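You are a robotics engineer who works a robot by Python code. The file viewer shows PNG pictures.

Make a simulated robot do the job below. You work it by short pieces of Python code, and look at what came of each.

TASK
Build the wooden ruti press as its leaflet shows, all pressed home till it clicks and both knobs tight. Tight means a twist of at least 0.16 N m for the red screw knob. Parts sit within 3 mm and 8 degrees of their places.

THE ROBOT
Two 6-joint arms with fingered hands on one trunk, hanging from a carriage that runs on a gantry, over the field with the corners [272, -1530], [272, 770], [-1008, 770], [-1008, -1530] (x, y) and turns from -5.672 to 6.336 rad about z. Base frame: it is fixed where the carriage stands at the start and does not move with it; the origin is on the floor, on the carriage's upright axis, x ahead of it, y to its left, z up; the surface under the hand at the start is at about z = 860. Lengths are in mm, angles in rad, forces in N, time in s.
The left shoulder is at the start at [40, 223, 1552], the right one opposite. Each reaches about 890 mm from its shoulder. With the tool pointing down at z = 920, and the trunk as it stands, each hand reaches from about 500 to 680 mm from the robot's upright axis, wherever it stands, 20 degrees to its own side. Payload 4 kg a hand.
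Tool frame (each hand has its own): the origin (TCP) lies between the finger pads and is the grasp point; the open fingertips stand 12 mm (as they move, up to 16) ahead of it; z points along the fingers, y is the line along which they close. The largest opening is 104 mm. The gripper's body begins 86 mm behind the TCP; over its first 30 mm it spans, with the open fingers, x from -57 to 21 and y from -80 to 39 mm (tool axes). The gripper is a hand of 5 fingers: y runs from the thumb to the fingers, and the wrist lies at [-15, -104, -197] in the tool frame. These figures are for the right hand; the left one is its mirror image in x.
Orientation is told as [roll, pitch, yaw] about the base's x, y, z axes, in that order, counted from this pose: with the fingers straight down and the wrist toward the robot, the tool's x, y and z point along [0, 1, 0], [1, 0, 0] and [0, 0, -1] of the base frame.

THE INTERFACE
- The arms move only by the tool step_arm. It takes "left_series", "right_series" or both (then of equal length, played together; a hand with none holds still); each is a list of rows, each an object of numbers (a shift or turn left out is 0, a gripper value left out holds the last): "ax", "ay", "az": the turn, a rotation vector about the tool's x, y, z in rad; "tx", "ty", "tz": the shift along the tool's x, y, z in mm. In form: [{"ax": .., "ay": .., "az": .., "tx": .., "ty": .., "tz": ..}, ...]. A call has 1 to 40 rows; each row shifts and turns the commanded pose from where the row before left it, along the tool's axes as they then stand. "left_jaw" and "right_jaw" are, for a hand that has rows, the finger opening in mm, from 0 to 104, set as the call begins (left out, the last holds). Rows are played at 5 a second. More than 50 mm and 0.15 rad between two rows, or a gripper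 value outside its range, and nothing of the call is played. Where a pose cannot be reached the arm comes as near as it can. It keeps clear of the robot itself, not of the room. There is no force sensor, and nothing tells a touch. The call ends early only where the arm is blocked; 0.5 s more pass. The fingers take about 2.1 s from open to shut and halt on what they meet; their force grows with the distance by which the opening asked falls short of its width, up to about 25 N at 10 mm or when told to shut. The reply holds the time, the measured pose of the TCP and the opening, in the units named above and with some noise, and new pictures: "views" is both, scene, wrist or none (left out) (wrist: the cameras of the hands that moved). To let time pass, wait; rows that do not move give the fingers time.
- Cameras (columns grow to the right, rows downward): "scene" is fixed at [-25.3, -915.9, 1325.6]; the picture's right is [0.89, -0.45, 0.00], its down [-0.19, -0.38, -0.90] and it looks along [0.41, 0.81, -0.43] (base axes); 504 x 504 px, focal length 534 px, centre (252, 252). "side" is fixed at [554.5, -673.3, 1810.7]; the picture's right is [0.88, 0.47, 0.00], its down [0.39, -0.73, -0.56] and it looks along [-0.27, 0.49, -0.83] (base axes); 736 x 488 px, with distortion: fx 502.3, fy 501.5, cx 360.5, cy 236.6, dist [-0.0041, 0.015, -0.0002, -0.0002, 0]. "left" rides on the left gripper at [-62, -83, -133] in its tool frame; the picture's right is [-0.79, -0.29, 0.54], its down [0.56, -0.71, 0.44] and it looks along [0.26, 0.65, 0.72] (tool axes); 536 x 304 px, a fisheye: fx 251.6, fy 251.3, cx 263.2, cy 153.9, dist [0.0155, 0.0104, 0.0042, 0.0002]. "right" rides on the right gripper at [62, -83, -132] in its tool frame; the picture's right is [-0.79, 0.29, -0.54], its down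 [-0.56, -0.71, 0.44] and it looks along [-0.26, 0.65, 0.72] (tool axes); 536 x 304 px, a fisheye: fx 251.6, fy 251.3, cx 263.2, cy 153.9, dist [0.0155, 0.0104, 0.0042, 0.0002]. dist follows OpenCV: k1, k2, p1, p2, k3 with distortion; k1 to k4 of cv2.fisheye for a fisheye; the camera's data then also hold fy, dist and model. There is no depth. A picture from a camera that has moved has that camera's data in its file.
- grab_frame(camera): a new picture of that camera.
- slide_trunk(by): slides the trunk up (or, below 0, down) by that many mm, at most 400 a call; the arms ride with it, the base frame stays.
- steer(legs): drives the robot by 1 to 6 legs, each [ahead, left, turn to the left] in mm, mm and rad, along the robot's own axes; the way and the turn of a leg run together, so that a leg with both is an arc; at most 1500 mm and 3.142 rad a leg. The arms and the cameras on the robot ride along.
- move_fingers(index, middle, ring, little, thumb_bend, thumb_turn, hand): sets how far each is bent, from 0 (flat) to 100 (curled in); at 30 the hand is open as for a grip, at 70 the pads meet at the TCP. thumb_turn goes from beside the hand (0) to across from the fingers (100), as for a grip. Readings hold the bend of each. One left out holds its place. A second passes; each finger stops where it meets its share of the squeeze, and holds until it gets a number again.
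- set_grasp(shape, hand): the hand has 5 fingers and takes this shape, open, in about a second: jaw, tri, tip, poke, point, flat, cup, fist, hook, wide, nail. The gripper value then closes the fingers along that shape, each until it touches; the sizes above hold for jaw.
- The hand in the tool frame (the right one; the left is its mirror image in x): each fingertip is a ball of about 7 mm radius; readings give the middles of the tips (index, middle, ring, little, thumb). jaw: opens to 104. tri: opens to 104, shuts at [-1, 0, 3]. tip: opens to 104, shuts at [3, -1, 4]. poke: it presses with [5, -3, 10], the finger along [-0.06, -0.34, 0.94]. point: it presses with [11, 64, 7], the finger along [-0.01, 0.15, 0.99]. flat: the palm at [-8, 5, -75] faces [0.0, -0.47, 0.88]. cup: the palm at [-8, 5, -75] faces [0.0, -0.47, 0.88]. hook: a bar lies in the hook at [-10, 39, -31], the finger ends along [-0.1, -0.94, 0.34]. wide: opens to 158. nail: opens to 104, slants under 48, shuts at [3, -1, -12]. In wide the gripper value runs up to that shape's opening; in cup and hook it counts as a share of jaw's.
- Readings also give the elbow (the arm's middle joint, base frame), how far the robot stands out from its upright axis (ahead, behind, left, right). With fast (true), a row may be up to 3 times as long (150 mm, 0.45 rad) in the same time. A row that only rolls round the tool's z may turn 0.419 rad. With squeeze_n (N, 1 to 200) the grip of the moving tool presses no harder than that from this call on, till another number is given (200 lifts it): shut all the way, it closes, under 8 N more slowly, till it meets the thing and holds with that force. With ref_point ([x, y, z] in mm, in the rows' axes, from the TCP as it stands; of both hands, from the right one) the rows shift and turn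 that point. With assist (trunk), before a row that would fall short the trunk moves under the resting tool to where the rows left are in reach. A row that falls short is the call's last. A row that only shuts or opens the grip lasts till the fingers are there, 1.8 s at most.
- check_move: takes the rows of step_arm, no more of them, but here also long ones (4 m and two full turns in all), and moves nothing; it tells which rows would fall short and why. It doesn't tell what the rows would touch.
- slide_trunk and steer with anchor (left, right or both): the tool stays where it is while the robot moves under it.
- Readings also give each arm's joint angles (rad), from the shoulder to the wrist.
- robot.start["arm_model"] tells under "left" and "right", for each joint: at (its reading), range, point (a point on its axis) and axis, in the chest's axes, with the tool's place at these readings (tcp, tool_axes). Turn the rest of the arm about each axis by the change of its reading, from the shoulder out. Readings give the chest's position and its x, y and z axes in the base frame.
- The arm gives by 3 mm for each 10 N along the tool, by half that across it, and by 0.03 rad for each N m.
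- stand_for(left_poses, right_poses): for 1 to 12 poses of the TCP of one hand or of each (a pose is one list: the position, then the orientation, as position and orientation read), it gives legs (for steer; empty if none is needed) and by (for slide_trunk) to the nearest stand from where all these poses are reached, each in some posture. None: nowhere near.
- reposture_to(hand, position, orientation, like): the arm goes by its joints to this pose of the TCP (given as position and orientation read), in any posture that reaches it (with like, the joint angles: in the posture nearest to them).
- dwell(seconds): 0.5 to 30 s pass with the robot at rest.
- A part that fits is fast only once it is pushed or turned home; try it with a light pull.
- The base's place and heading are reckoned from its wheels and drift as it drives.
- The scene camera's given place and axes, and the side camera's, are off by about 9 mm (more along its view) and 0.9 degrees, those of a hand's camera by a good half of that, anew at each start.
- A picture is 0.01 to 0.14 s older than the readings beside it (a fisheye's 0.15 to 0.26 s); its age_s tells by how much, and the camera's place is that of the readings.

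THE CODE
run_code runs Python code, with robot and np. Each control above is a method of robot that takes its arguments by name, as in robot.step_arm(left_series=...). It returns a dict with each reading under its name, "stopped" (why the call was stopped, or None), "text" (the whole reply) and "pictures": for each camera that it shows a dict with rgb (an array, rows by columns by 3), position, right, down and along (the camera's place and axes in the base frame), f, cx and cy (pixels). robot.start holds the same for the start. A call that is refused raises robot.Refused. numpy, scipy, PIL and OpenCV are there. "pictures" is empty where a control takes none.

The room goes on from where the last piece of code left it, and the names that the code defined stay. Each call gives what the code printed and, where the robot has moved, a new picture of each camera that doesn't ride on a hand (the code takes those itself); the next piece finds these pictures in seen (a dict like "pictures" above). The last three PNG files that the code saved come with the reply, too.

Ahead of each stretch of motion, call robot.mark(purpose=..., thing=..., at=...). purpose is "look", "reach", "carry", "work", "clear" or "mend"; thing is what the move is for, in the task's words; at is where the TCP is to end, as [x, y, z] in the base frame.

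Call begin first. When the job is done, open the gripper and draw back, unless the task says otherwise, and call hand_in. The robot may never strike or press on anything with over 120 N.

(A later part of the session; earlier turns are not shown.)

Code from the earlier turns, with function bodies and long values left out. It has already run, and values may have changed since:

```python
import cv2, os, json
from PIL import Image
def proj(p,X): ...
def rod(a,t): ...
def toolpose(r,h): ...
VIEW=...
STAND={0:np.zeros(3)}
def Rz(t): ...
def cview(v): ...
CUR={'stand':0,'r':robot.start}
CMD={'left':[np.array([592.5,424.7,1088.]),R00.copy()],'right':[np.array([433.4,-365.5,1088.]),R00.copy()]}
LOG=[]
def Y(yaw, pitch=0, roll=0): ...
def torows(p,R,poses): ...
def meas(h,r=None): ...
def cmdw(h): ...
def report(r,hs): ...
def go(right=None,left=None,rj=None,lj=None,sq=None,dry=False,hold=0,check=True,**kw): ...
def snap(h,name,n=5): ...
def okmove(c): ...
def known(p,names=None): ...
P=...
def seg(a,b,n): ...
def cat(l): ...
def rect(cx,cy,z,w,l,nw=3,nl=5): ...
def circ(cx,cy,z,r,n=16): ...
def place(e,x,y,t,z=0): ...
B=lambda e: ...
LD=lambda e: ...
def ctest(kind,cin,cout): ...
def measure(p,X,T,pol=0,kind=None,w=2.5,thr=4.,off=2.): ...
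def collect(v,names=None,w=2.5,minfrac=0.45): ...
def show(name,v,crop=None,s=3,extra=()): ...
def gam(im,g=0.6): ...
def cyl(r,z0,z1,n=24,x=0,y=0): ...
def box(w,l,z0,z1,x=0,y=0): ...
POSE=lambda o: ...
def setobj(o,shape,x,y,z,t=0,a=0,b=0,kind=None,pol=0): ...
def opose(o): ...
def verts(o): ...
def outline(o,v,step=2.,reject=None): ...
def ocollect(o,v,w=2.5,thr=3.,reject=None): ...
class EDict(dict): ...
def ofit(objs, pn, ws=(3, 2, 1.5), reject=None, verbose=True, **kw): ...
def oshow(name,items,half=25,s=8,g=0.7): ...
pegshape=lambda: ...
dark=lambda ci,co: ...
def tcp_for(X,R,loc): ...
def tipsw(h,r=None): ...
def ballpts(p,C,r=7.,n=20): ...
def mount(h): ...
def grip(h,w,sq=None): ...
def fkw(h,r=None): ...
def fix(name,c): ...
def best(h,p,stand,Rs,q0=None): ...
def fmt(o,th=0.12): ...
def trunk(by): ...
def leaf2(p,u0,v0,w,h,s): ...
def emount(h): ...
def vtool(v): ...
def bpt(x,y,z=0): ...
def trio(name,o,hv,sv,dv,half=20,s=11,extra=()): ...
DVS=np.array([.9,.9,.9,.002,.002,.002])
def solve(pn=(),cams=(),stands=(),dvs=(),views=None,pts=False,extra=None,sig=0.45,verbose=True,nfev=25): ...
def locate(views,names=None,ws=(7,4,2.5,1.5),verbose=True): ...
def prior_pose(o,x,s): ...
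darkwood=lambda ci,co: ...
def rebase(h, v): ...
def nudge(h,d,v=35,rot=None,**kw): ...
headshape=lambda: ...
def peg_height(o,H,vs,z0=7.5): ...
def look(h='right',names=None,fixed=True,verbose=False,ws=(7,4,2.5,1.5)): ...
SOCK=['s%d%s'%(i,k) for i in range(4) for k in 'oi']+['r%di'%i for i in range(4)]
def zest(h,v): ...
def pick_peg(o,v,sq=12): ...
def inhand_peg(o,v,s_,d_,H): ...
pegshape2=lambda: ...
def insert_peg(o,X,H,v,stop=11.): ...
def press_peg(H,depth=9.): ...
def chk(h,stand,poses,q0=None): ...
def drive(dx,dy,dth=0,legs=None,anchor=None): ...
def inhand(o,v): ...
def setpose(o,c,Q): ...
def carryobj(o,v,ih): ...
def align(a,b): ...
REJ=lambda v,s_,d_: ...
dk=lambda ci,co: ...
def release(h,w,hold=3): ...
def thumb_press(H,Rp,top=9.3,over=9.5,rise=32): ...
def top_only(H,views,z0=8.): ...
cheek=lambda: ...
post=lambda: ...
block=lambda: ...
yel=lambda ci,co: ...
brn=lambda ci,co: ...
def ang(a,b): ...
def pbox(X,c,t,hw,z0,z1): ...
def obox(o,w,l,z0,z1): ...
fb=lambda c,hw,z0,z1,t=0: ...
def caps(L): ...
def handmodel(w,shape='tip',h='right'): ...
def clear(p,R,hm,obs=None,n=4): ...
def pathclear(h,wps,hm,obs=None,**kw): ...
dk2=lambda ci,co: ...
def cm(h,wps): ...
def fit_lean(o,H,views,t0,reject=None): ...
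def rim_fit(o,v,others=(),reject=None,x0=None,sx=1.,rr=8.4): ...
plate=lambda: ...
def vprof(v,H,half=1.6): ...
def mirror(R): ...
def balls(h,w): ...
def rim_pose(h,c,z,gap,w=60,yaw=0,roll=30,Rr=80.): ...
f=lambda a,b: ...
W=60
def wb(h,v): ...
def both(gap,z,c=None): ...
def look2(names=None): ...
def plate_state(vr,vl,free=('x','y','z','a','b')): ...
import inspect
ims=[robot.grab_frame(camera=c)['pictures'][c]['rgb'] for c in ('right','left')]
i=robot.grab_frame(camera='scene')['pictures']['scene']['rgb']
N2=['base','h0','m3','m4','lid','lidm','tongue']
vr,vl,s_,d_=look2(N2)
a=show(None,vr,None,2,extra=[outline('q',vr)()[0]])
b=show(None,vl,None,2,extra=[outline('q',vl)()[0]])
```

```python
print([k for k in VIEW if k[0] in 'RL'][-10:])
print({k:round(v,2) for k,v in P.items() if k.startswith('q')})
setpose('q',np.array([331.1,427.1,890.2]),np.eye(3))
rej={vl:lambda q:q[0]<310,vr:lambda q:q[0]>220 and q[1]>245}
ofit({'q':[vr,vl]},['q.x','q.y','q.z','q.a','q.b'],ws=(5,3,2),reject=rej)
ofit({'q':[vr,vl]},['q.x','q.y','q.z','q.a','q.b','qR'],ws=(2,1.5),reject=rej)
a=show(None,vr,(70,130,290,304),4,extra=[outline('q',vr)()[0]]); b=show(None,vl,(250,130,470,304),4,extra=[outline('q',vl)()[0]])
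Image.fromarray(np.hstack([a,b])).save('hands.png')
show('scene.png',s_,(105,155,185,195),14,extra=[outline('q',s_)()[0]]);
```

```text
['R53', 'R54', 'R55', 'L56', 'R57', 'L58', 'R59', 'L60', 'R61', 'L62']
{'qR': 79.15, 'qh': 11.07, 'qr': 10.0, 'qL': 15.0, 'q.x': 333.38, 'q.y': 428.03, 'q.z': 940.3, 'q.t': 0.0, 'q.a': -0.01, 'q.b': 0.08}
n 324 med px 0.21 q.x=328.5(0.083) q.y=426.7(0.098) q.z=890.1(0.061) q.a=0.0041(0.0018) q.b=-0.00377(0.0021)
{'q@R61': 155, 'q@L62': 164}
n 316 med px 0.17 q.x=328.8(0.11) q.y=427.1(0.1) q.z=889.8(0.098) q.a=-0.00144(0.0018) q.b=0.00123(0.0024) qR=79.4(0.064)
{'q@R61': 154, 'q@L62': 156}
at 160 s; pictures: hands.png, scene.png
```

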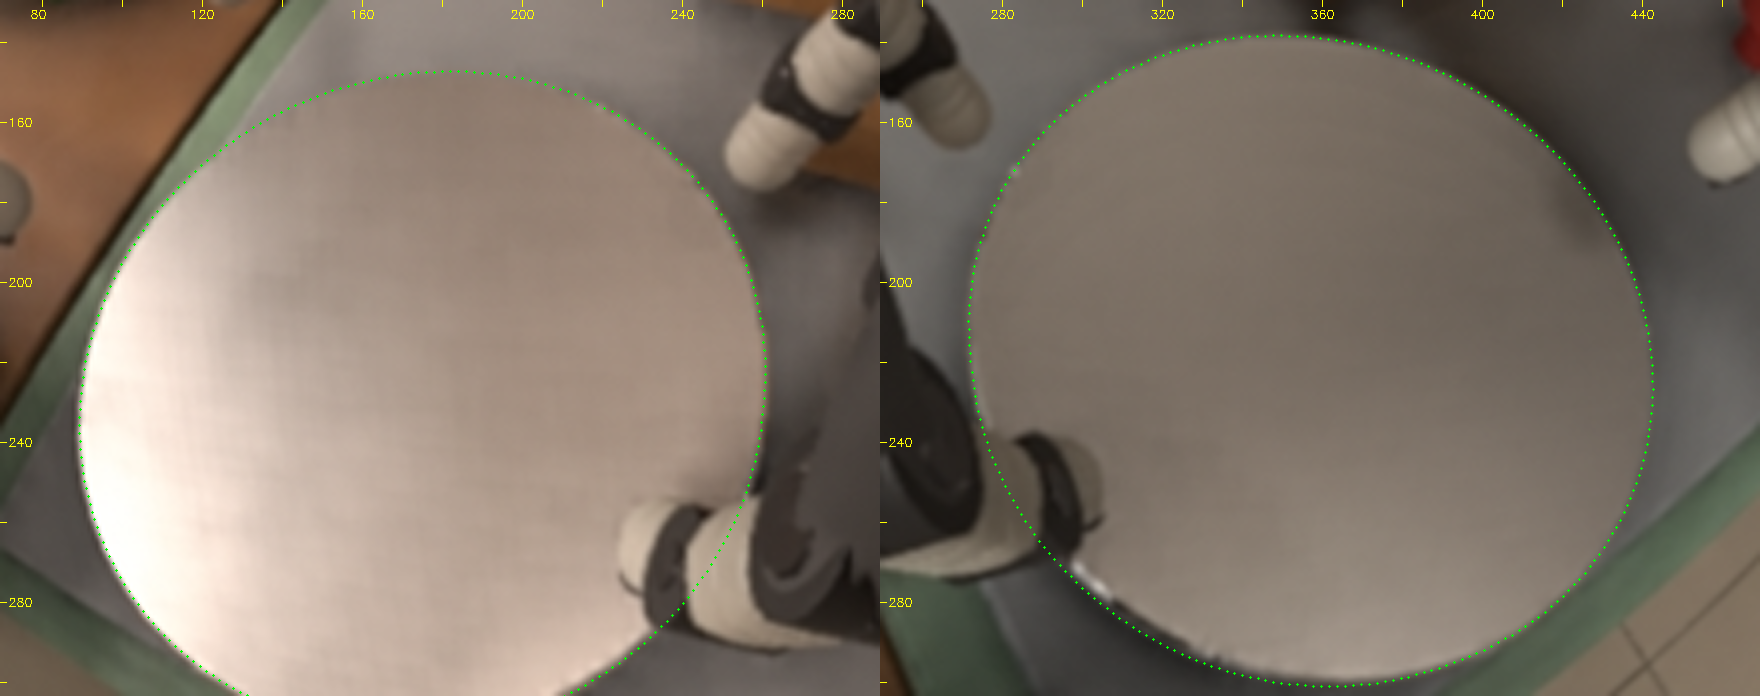

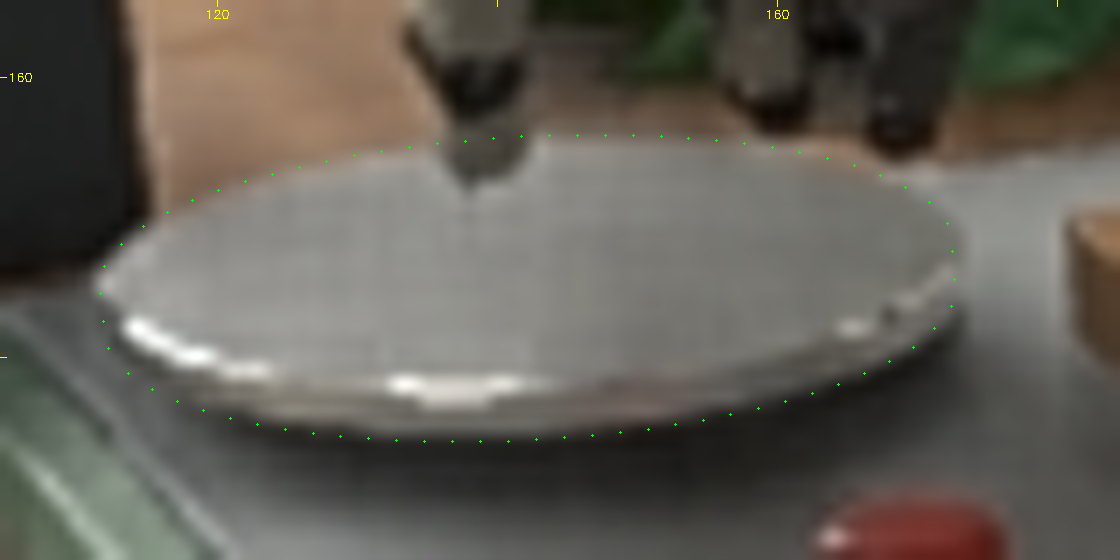

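```python
qc=np.array([P['q.x'],P['q.y'],P['q.z']]); P['q.a']=P['q.b']=0
def ringpx(v,c,r,n=24):
    p=cview(v); d=c-p['position']; d/=np.linalg.norm(d); a=np.cross(d,[0,0,1]); a/=np.linalg.norm(a); b=np.cross(d,a); t=np.arange(n)*2*np.pi/n
    return c+r*(np.cos(t)[:,None]*a+np.sin(t)[:,None]*b)
rows=[]
for (a,b) in (('R57','L58'),('R59','L60'),(vr,vl)):
    B={'right':wb('right',a),'left':wb('left',b)}; print(a,b,{h:B[h].round(1).tolist() for h in B})
    ims=[]
    for v in (a,b):
        for h in ('right','left'):
            for k in (0,1):
                c=proj(cview(v),B[h][k]).astype(int); hf=18
                c=np.clip(c,hf,[536-hf,304-hf])
                ims.append(gam(show(None,v,(c[0]-hf,c[1]-hf,c[0]+hf,c[1]+hf),6,extra=[ringpx(v,B[h][k],7.2)]),0.7))
    rows.append(np.hstack(ims))
Image.fromarray(np.vstack(rows)).save('tips.png')
for L in LOG[-6:]: print(L['clock'],L['right_position'],L['left_position'],L['right_fingertips'][0],L['right_fingertips'][4],L['left_fingertips'][0],L['left_fingertips'][4])
print(CMD)
```

```text
R57 L58 {'right': [[376.0, 352.7, 885.5], [300.9, 344.9, 885.4]], 'left': [[383.1, 495.3, 884.1], [309.3, 511.1, 883.6]]}
R59 L60 {'right': [[376.3, 356.6, 885.5], [301.3, 348.9, 885.6]], 'left': [[383.5, 492.8, 884.3], [309.7, 508.6, 883.8]]}
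R61 L62 {'right': [[376.0, 360.5, 934.4], [300.9, 352.5, 934.5]], 'left': [[382.9, 490.1, 933.9], [309.1, 505.8, 933.4]]}
Traceback (most recent call last):
  File "code110", line 14, in <module>
    ims.append(gam(show(None,v,(c[0]-hf,c[1]-hf,c[0]+hf,c[1]+hf),6,extra=[ringpx(v,B[h][k],7.2)]),0.7))
                   ~~~~^^^^^^^^^^^^^^^^^^^^^^^^^^^^^^^^^^^^^^^^^^^^^^^^^^^^^^^^^^^^^^^^^^^^^^^^^^
  File "code14", line 68, in show
    for a,b in zip(proj(p,ED[k][0]()[0][i]),e):
                          ~~~~~~~~^^
  File "code14", line 20, in <lambda>
    ED={'base':(lambda:B(rect(0,0,0,P['bw'],P['bl'],14,20)),0,'woodin'),'h0':(lambda:B(circ(0,0,0,P['h0r'])),1,'woodout'),
                       ~^^^^^^^^^^^^^^^^^^^^^^^^^^^^^^^^^^^
TypeError: 'dict' object is not callable
at 160 s; pictures: none, as the robot has not moved
```

```python
B=lambda e:place(e,P['bx'],P['by'],P['bt'],P['bz'])
KEEP={k:v for k,v in globals().items() if callable(v)}
def guard():
    bad=[k for k,v in KEEP.items() if not callable(globals().get(k))]
    for k in bad: globals()[k]=KEEP[k]
    if bad: print('restored',bad)
P['qh']=8.; P['qR']=79.6
print(W,qc)
hmR,hmL=handmodel(60,'tip','right'),handmodel(60,'tip','left')
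for gap,z in ((0,885.3),(4,877.3),(0,877.3),(-8,877.3)):
    (pr,Rr_),(pl,Rl_)=both(gap,z)
    print(gap,z,pr.round(1),clear(pr,Rr_,hmR),pl.round(1),clear(pl,Rl_,hmL))
    for p_,R_,hm in ((pr,Rr_,hmR),(pl,Rl_,hmL)):
        X=p_+hm[0]@R_.T; zz=X[:,2]-hm[1]; i=np.argsort(zz); far=np.linalg.norm(hm[0][:,:2]-[0,0],axis=1); m=np.abs(hm[0][:,0])>15
        print('   lowest',zz.min().round(1),'curled lowest',zz[m].min().round(1),X[m][zz[m].argmin()].round(0))
rows=[]
for (a,b) in (('R57','L58'),('R59','L60'),(vr,vl)):
    Bb={'right':wb('right',a),'left':wb('left',b)}
    ims=[]
    for v in (a,b):
        for h in ('right','left'):
            for k in (0,1):
                c=proj(cview(v),Bb[h][k]).astype(int); hf=18
                c=np.clip(c,hf,[536-hf,304-hf])
                ims.append(gam(show(None,v,(c[0]-hf,c[1]-hf,c[0]+hf,c[1]+hf),6,extra=[ringpx(v,Bb[h][k],7.2)]),0.7))
    rows.append(np.hstack(ims))
Image.fromarray(np.vstack(rows)).save('tips.png')
```

```text
60 [328.799 427.097 889.762]
0 885.3 [336.7 343.3 887.2] {'mat2': 9.7, 'lid': 16.9, 'knobB': 27.7, 'tongue': 67.4} [345.4 509.6 887.2] {'box': 8.9, 'mat2': 11.2, 'rag': 34.9, 'tongue': 112.1}
   lowest 877.0 curled lowest 884.1 [365. 305. 893.]
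   lowest 877.0 curled lowest 884.1 [378. 545. 893.]
4 877.3 [337.1 338.9 879.2] {'mat2': 1.7, 'lid': 12.7, 'knobB': 20.2, 'stud2': 65.5} [346.3 514.  879.2] {'mat2': 4.2, 'box': 7.3, 'rag': 30.2, 'tongue': 115.2}
   lowest 869.0 curled lowest 876.1 [365. 300. 885.]
   lowest 869.0 curled lowest 876.1 [378. 549. 885.]
0 877.3 [336.7 343.3 879.2] {'mat2': 1.7, 'lid': 13.1, 'knobB': 23.9, 'tongue': 66.2} [345.4 509.6 879.2] {'mat2': 3.2, 'box': 8.8, 'rag': 34.5, 'tongue': 112.0}
   lowest 869.0 curled lowest 876.1 [365. 305. 885.]
   lowest 869.0 curled lowest 876.1 [378. 545. 885.]
-8 877.3 [335.8 352.2 879.2] {'mat2': 1.7, 'lid': 13.9, 'knobB': 31.8, 'tongue': 64.5} [343.6 500.8 879.2] {'mat2': 3.2, 'box': 12.2, 'rag': 43.2, 'tongue': 105.7}
   lowest 869.0 curled lowest 876.1 [364. 314. 885.]
   lowest 869.0 curled lowest 876.1 [376. 536. 885.]
at 160 s; pictures: tips.png
```

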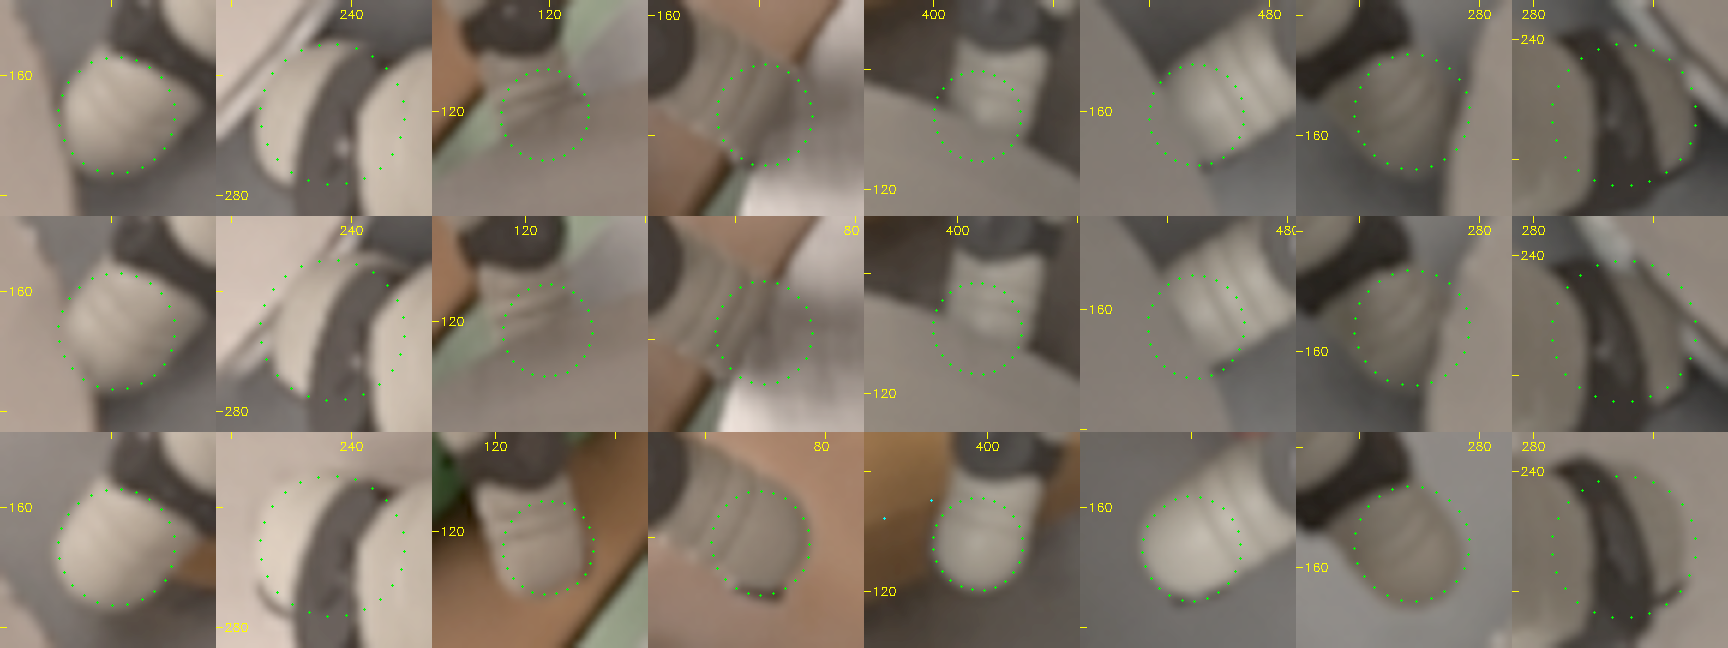

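```python
rebase('right',vr); rebase('left',vl)
(pr,Rr_),(pl,Rl_)=both(4,878.5)
robot.mark(purpose='mend',thing='steel plate',at=pr.round().tolist())
go(right=[(pr+[0,0,32],Rr_,60,10),(pr,Rr_,50)],left=[(pl+[0,0,32],Rl_,60,10),(pl,Rl_,50)])
vr,vl,s_,d_=look2(['lid','lidm','tongue','base','m3','m4'])
def tips_state(vr,vl):
    c,Q=opose('q')
    for h,v in (('right',vr),('left',vl)):
        b=(wb(h,v)-c)@Q; print(h,'gap',(np.hypot(b[:,0],b[:,1])-P['qR']-[7.2,7.8]).round(1),'z rel top',b[:,2].round(1),'z',wb(h,v)[:,2].round(1),[CUR['r'][h+'_fingertips'][i] for i in (0,4)])
tips_state(vr,vl)
def pshow():
    a=show(None,vr,(30,80,330,304),3,extra=[outline('q',vr)()[0]]); b=show(None,vl,(206,80,506,304),3,extra=[outline('q',vl)()[0]])
    Image.fromarray(np.hstack([a,b])).save('hands.png')
pshow()
```

```text
r t=162.7 pos [336.8 336.9 880.8] err [-0.3 -1.9  0.4] roterr [-0.21  0.15  0.11] w 61.5 chest 1623
l t=162.7 pos [347.9 513.3 879.8] err [ 1.6 -0.7 -0.6] roterr [ 0.08 -0.15 -0.26] w 59.2 chest 1623
R63 edges 76 tool [337.2 338.5 880.4] err [-0.  -0.2 -0. ] rot [-0.01  0.2   0.17] DV [ 1.   0.9 -0.5]
L64 edges 74 tool [347.5 514.  879.9] err [ 1.  -0.3 -0.5] rot [ 0.05 -0.18 -0.2 ] DV [-0.1  0.7 -0.3]
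right gap [3.9 4.1] z rel top [-11.3 -11.3] z [878.5 878.5] [[8.7, 35.8, 4.7], [-0.1, -37.9, 2.8]]
left gap [4.3 3.6] z rel top [-11.5 -12. ] z [878.3 877.8] [[-9.2, 35.8, 4.8], [0.2, -38.5, 3.5]]
at 163 s; pictures: scene, side, hands.png
```

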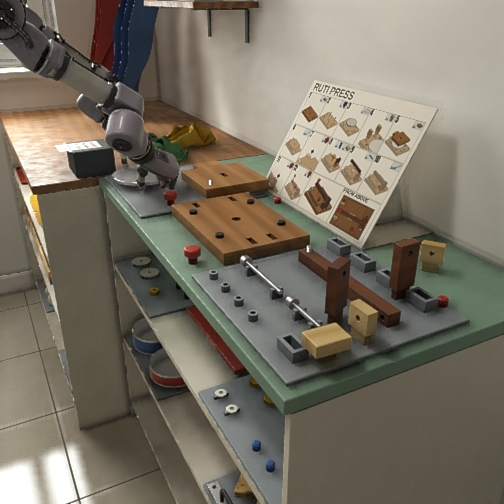

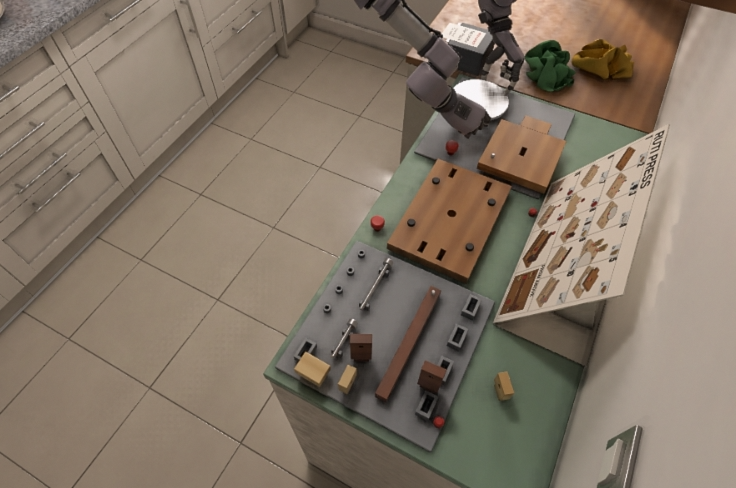

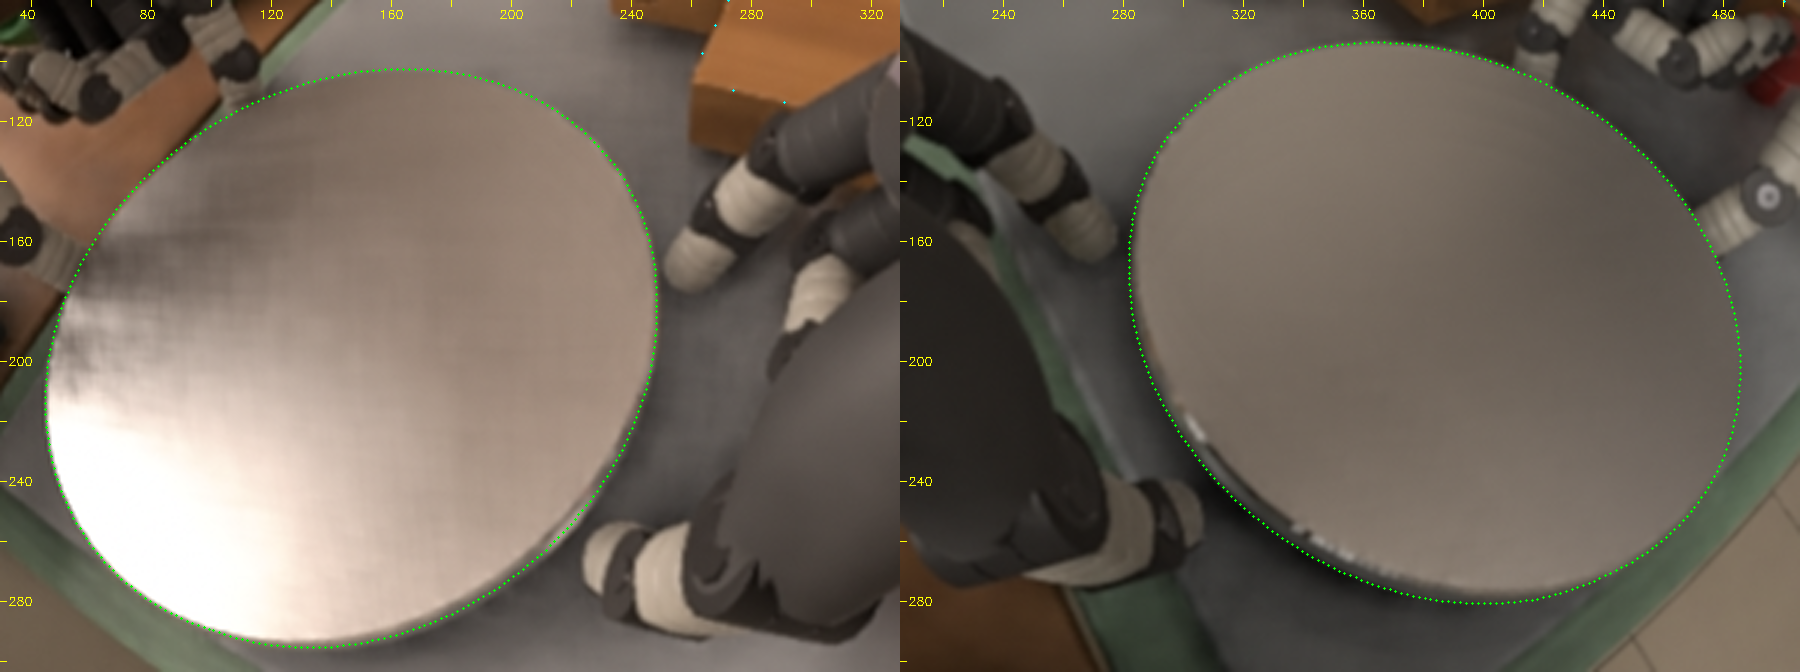

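```python
rebase('right',vr); rebase('left',vl)
A_,B_=both(0,876.8); C_,D_=both(-9.5,876.6)
robot.mark(purpose='reach',thing='steel plate',at=C_[0].round().tolist())
go(right=[(*A_,20,2),(*C_,14)],left=[(*B_,20,2),(*D_,14)],sq=200)
robot.mark(purpose='carry',thing='steel plate',at=[420,-50,898])
go(right=[(C_[0]+[0,0,16],C_[1],25)],left=[(D_[0]+[0,0,16],D_[1],25)])
vr,vl,s_,d_=look2(['lid','lidm','tongue','base','m3','m4'])
pshow(); show('scene.png',s_,(105,145,185,195),14,extra=[outline('q',s_)()[0]]);
```

```text
r t=164.3 pos [336.6 349.4 879.4] err [ 0.9 -4.5  0.9] roterr [-0.26  0.09  0.15] w 62.7 chest 1623
l t=164.3 pos [346.9 502.9 879. ] err [3.6 3.7 0.5] roterr [ 0.4   0.17 -0.41] w 63.4 chest 1623
r t=165.6 pos [335.4 349.5 893.7] err [-0.3 -4.4 -0.8] roterr [-0.38  0.15  0.56] w 62.1 chest 1623
l t=165.6 pos [343.1 503.4 894.1] err [-0.2  4.3 -0.4] roterr [ 0.48 -0.13 -0.47] w 61.9 chest 1623
R65 edges 70 tool [335.7 349.9 894.2] err [-0.4 -4.3 -0.3] rot [-0.33  0.13  0.42] DV [ 0.8  0.1 -1. ]
L66 edges 65 tool [342.1 503.2 894.2] err [-1.5  3.9 -0.3] rot [ 0.41 -0.21 -0.49] DV [-0.6 -0.5 -0.7]
at 166 s; pictures: scene, side, hands.png, scene.png
```

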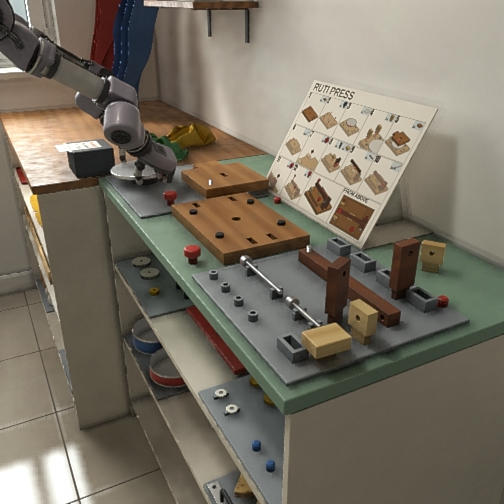

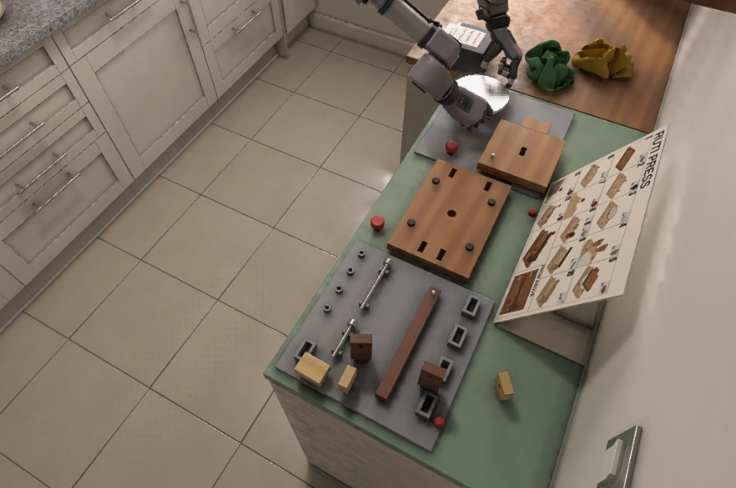

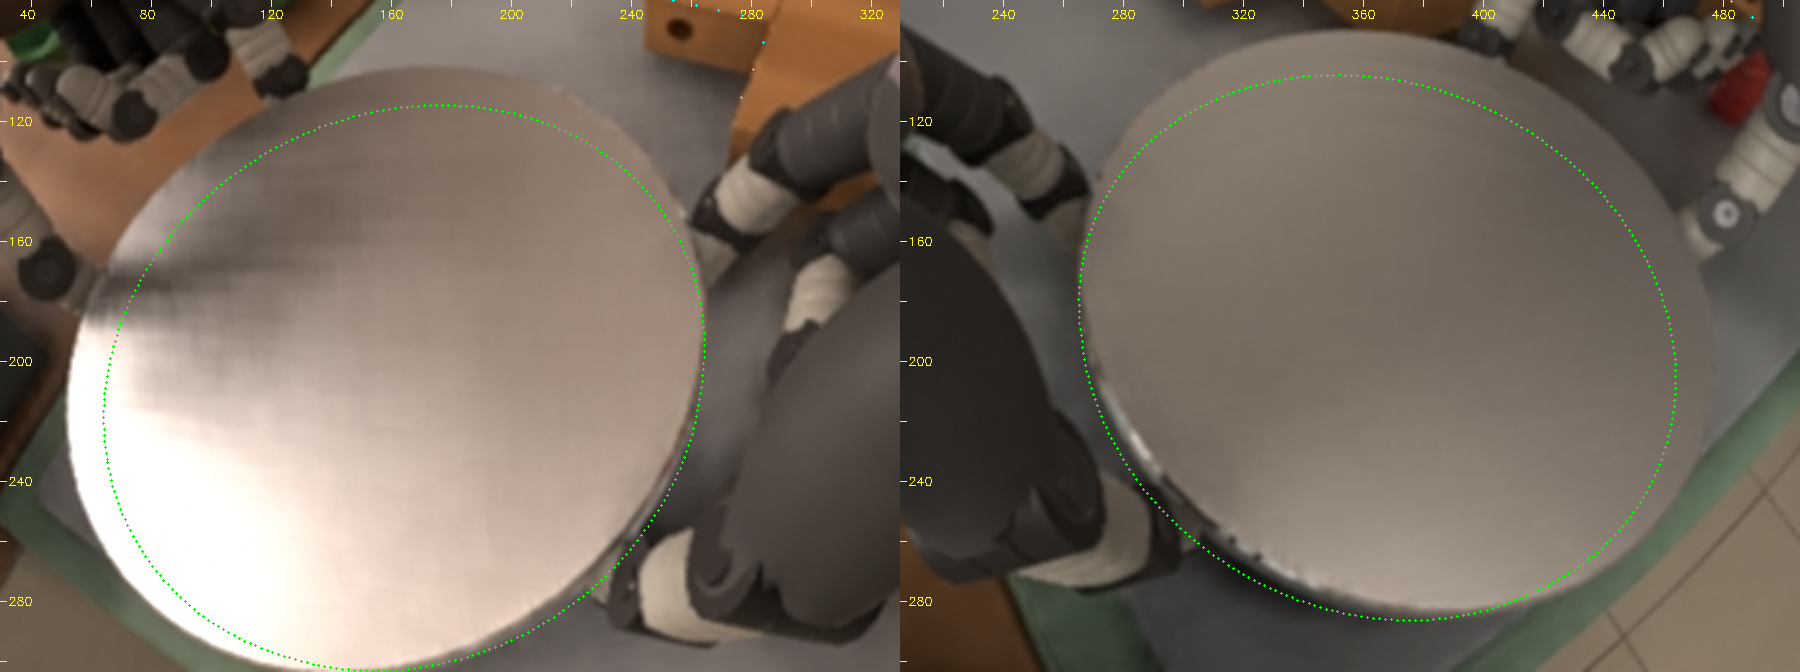

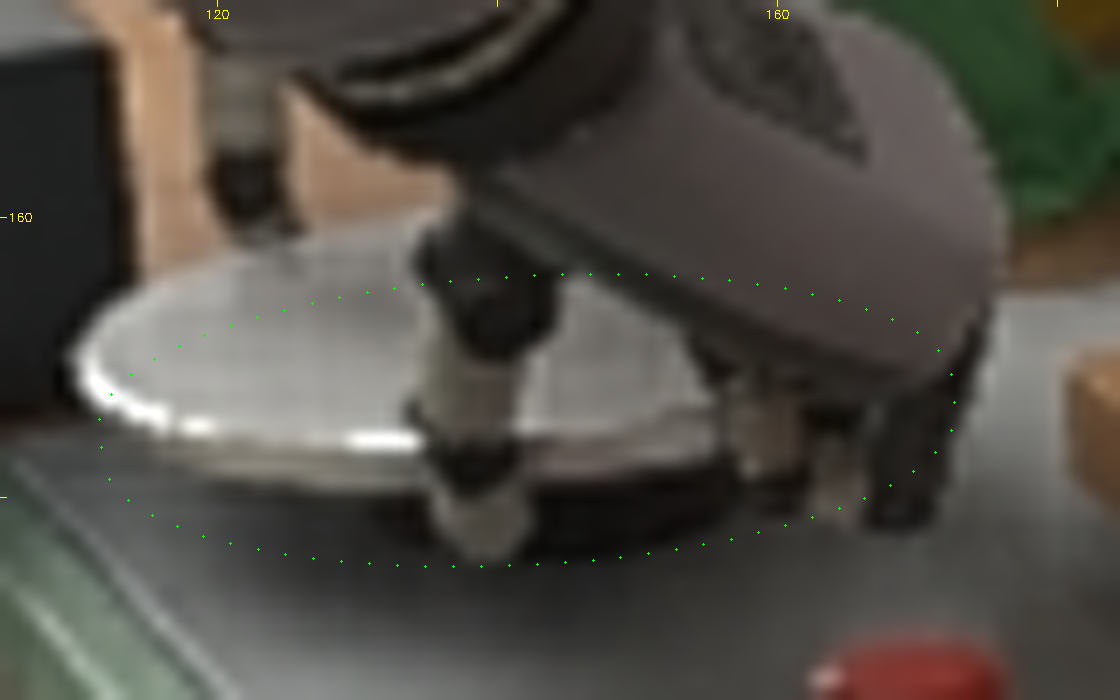

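```python
P['q.z']=905.; P['q.x']-=1.5
def pfit(vr,vl,ws=(5,3,2)):
    ofit({'q':[vr,vl]},['q.x','q.y','q.z','q.a','q.b'],ws=ws,reject={vl:lambda q:q[0]<320 and q[1]>200,vr:lambda q:q[0]>215 and q[1]>235}); tips_state(vr,vl)
pfit(vr,vl); pshow()
c,Q=opose('q'); print('spigot end',(c+Q@[0,0,-23]).round(1),'h0',bpt(0,0).round(1))
print(CUR['r']['robot x, y, heading'],STAND[CUR['stand']])
```

```text
n 480 med px 0.29 q.x=326.5(0.042) q.y=428.1(0.043) q.z=906.2(0.039) q.a=-0.0299(0.00077) q.b=-0.0222(0.00098)
{'q@R65': 254, 'q@L66': 221}
right gap [-5.2 -6. ] z rel top [-17.  -15.6] z [892.3 892.3] [[8.7, 35.4, 3.6], [-1.3, -39.4, 3.3]]
left gap [-7.  -6.5] z rel top [-13.1 -11.3] z [892.5 892.1] [[-8.7, 37.1, 3.9], [0.8, -38.2, 2.9]]
spigot end [327.1 427.4 883.2] h0 [412.3  30.2 887.2]
[-112.4, 420.8, 0.008] [ 0.467 -0.341  0.003]
at 166 s; pictures: hands.png
```

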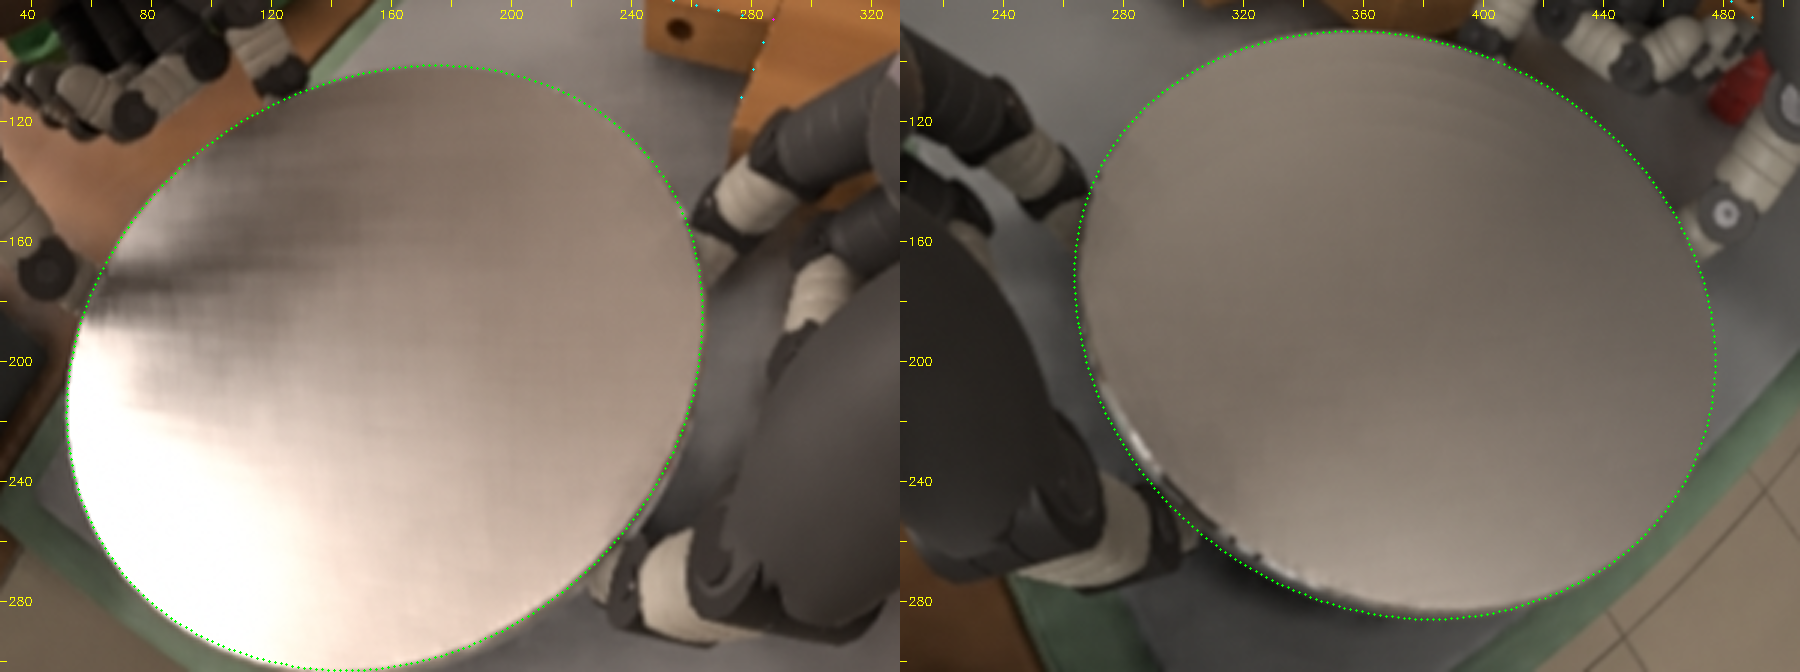

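```python
def both_by(d,v=40,**kw):
    d=np.asarray(d,float); return go(right=[(cmdw('right')[0]+d,cmdw('right')[1],v)],left=[(cmdw('left')[0]+d,cmdw('left')[1],v)],**kw)
def drive_w(dx,dy):
    # world displacement; the commanded poses ride along unchanged (keeps a squeeze)
    x0,y0,t0=CUR['r']['robot x, y, heading']; th=t0+STAND[CUR['stand']][2]; l=Rz(-th)@[dx,dy,0]; old={h:[CMD[h][0].copy(),CMD[h][1].copy()] for h in CMD}
    r=drive(l[0],l[1]); x1,y1,t1=r['robot x, y, heading']; Qd=Rz(t1-t0)
    for h in CMD: CMD[h]=[Qd@(old[h][0]-[x0,y0,0])+[x1,y1,0],Qd@old[h][1]]
    report(r,['right','left']); return r
ih=inhand('q',vr); sp=c+Q@[0,0,-23]; d=bpt(0,0)-sp
both_by([0,0,46],60)
drive_w(d[0],d[1])
vr,vl,s_,d_=look2(['lid','lidm','base','m1','m2','m3','m4']+SOCK)
carryobj('q',vr,ih); pfit(vr,vl)
Image.fromarray(np.vstack([show(None,v,None,2,extra=[outline('q',v)()[0]]) for v in (vr,vl)])).save('hands.png')
c,Q=opose('q'); print('spigot end',(c+Q@[0,0,-23]).round(1),'h0',bpt(0,0).round(1))
```

```text
r t=167.1 pos [335.7 349.4 940.6] err [-0.3 -4.7  0.1] roterr [-0.38  0.09  0.67] w 60.7 chest 1623
l t=167.1 pos [343.7 503.8 940.3] err [ 0.1  4.5 -0.2] roterr [ 0.47 -0.25 -0.7 ] w 59.3 chest 1623
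r t=175.2 pos [420.7 -47.9 940.3] err [-0.1 -1.4  0. ] roterr [-0.19  0.05  0.34] w 59.8 chest 1622
l t=175.2 pos [428.3 105.5 939.5] err [ 0.   1.3 -0.1] roterr [ 0.23 -0.12 -0.35] w 58.9 chest 1622
carriage [-26.4, 34.2, -0.0]
r t=175.2 pos [420.7 -47.9 940.3] err [ -1.8 -12.   -0.2] roterr [-0.38  0.09  0.56] w 59.8 chest 1622
l t=175.2 pos [428.3 105.5 939.5] err [-3.  -3.8 -1. ] roterr [ 0.31 -0.12 -0.41] w 58.9 chest 1622
R67 edges 25 tool [420.2 -46.6 940.5] err [ -2.7 -11.6   0.1] rot [-0.31  0.08  0.65] DV [ 0.   0.  -0.6]
L68 edges 30 tool [427.9 106.2 940.5] err [-2.8 -4.   0. ] rot [ 0.31 -0.1  -0.47] DV [-0.9 -0.   1.1]
n 565 med px 0.23 q.x=414.1(0.036) q.y=31.3(0.045) q.z=955.5(0.034) q.a=-0.0069(0.00078) q.b=-0.0442(0.00088)
{'q@R67': 301, 'q@L68': 259}
right gap [-7.  -4.8] z rel top [-19.1 -16. ] z [938.7 938.6] [[9.1, 36.0, 3.3], [-0.2, -36.7, 2.9]]
left gap [-9.1 -5.9] z rel top [-18.5 -15.4] z [938.7 938.5] [[-9.2, 36.0, 3.8], [0.4, -37.6, 2.6]]
spigot end [415.1  31.1 932.5] h0 [412.3  30.2 887.2]
at 175 s; pictures: scene, side, hands.png
```

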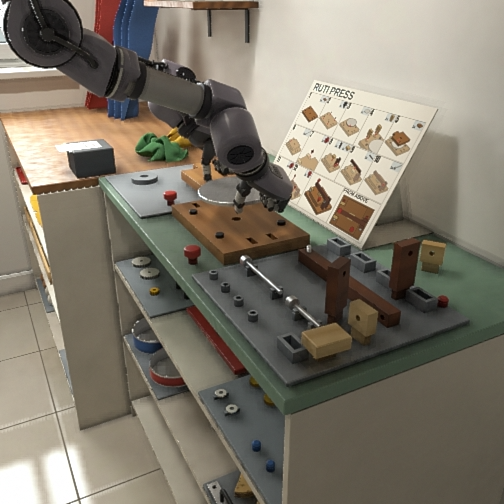

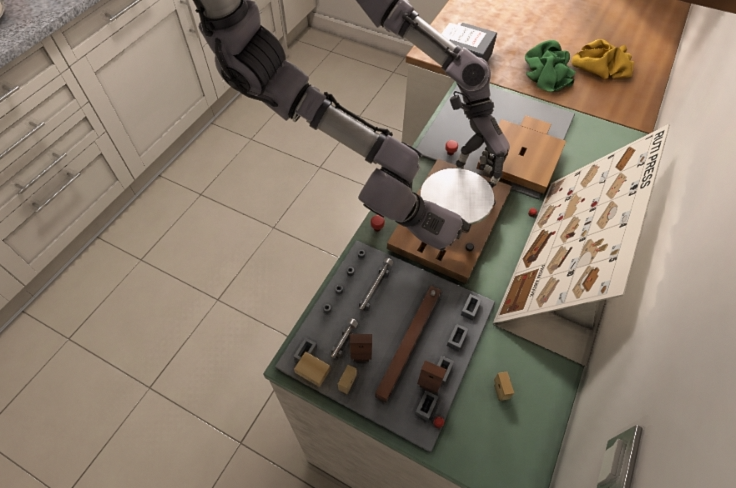

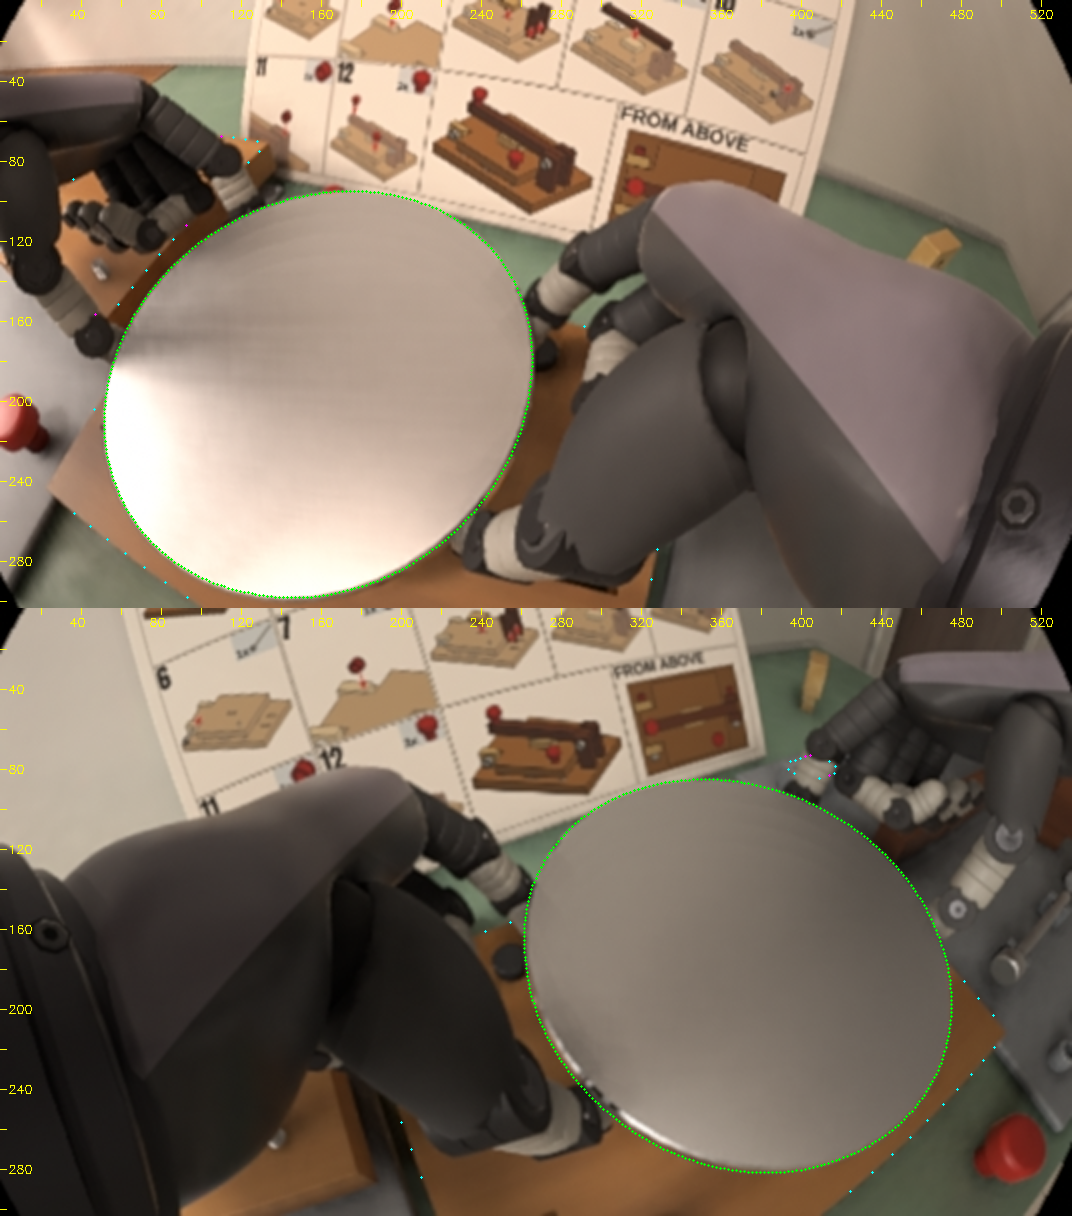

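```python
for h,e in (('right',[-0.3,-4.5,0]),('left',[0.1,4.4,-0.2])):
    CMD[h][0]=toolpose(CUR['r'],h)[0]-e
ring=lambda z,r:circ(328.8,427.1,z,r,40)[0]
a=show(None,s_,(122,165,172,195),18,extra=[ring(882,30),ring(882,10.4),ring(867.3,30)])
b=show(None,s_,(190,170,280,225),10,extra=[outline('q',s_)()[0],circ(412.3,30.2,887.2,10.4)[0]])
Image.fromarray(np.vstack([gam(a,0.7),gam(b,0.7)])).save('a.png')
show('b.png',d_,(400,150,520,270),8,extra=[outline('q',d_)()[0]]);
print(DVS, STAND)
```

```text
[0.9   0.9   0.9   0.002 0.002 0.002] {0: array([0., 0., 0.]), 1: array([ 1.402,  0.853, -0.   ]), 2: array([-0.052,  0.699, -0.001]), 3: array([0.069, 1.015, 0.   ]), 4: array([ 0.467, -0.341,  0.003]), 5: array([-0.388,  0.642, -0.   ])}
at 175 s; pictures: a.png, b.png
```

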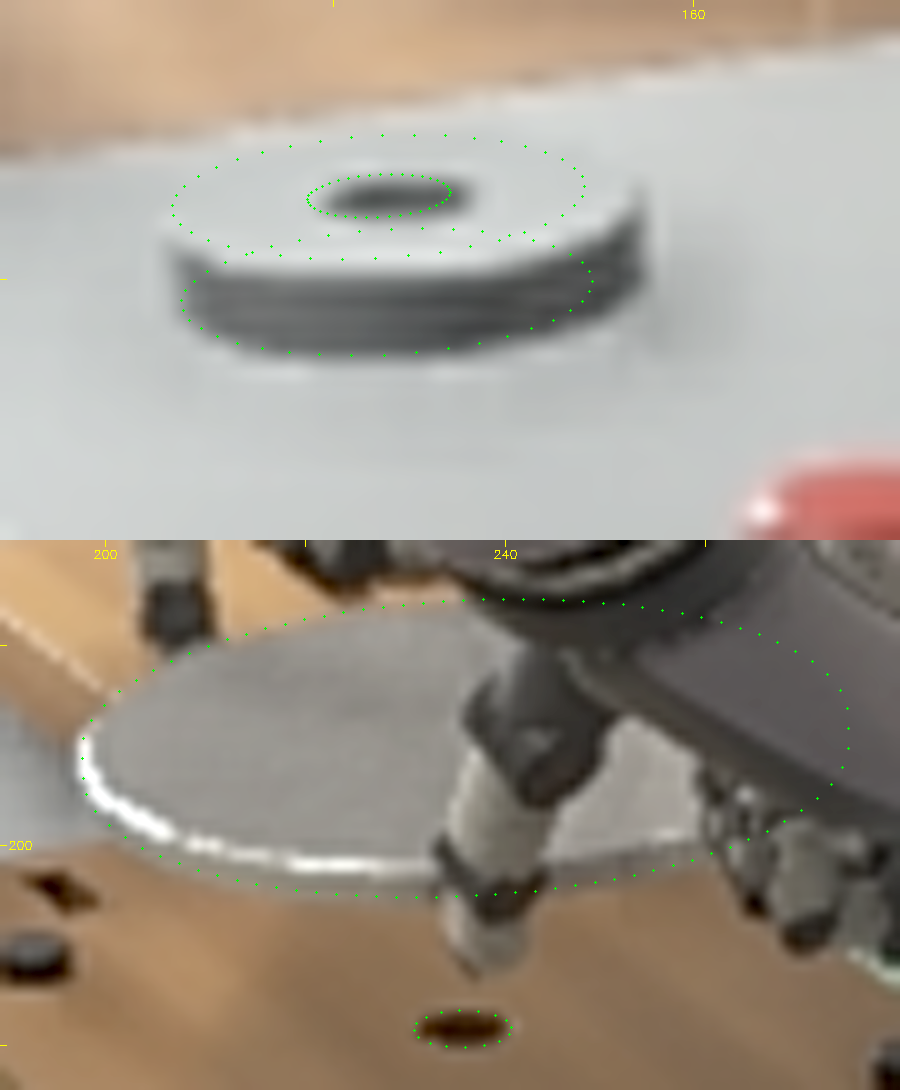

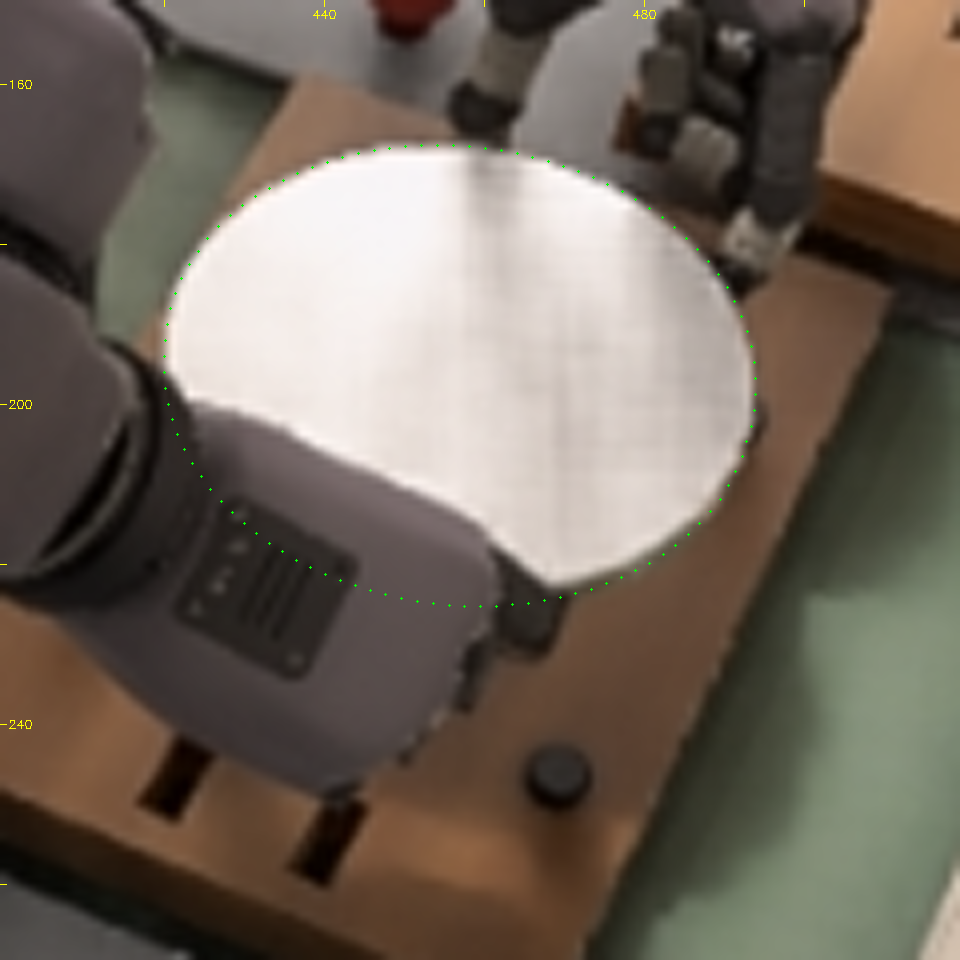

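```python
ih=inhand('q',vr)
both_by([-2.4,-0.9,-41],45)
BN=['base','m3','m4','lid','lidm']
vr,vl,s_,d_=look2(BN)
carryobj('q',vr,ih); pfit(vr,vl)
def pview(): Image.fromarray(np.vstack([show(None,v,None,2,extra=[outline('q',v)()[0]]) for v in (vr,vl)])).save('hands.png'); c,Q=opose('q'); print('spigot end',(c+Q@[0,0,-22]).round(1),'h0',bpt(0,0).round(1))
pview()
a=show(None,s_,(190,180,280,235),10,extra=[outline('q',s_)()[0]]); b=show(None,d_,(405,165,505,245),9,extra=[outline('q',d_)()[0]])
Image.fromarray(np.vstack([gam(a,0.7),b])).save('a.png')
```

```text
r t=176.8 pos [415.4 -47.9 900.4] err [-2.2 -4.5  1.1] roterr [-0.38  0.1   0.56] w 59.8 chest 1622
l t=176.8 pos [425.2 103.7 898.4] err [ 0.   2.6 -0.3] roterr [ 0.31 -0.12 -0.29] w 58.8 chest 1622
R69 edges 47 tool [417.7 -47.8 900.7] err [-0.6 -4.4  1.4] rot [-0.35  0.06  0.64] DV [ 1.  -0.  -0.6]
L70 edges 26 tool [425.3 104.4 900.6] err [-0.5  3.3  1.9] rot [ 0.22 -0.11 -0.37] DV [-0.3 -0.1 -0.6]
n 543 med px 0.17 q.x=411.6(0.037) q.y=29.1(0.047) q.z=916.1(0.034) q.a=-0.000174(0.00079) q.b=-0.0471(0.00087)
{'q@R69': 259, 'q@L70': 279}
right gap [-7.6 -5.7] z rel top [-19.3 -15.9] z [898.9 898.8] [[9.1, 36.0, 3.3], [-0.2, -36.7, 2.9]]
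left gap [-9.  -5.6] z rel top [-19.5 -16.3] z [898.9 898.6] [[-9.2, 36.0, 3.8], [0.4, -37.6, 2.6]]
spigot end [412.7  29.1 894.2] h0 [412.3  30.2 887.2]
at 177 s; pictures: scene, side, hands.png, a.png
```

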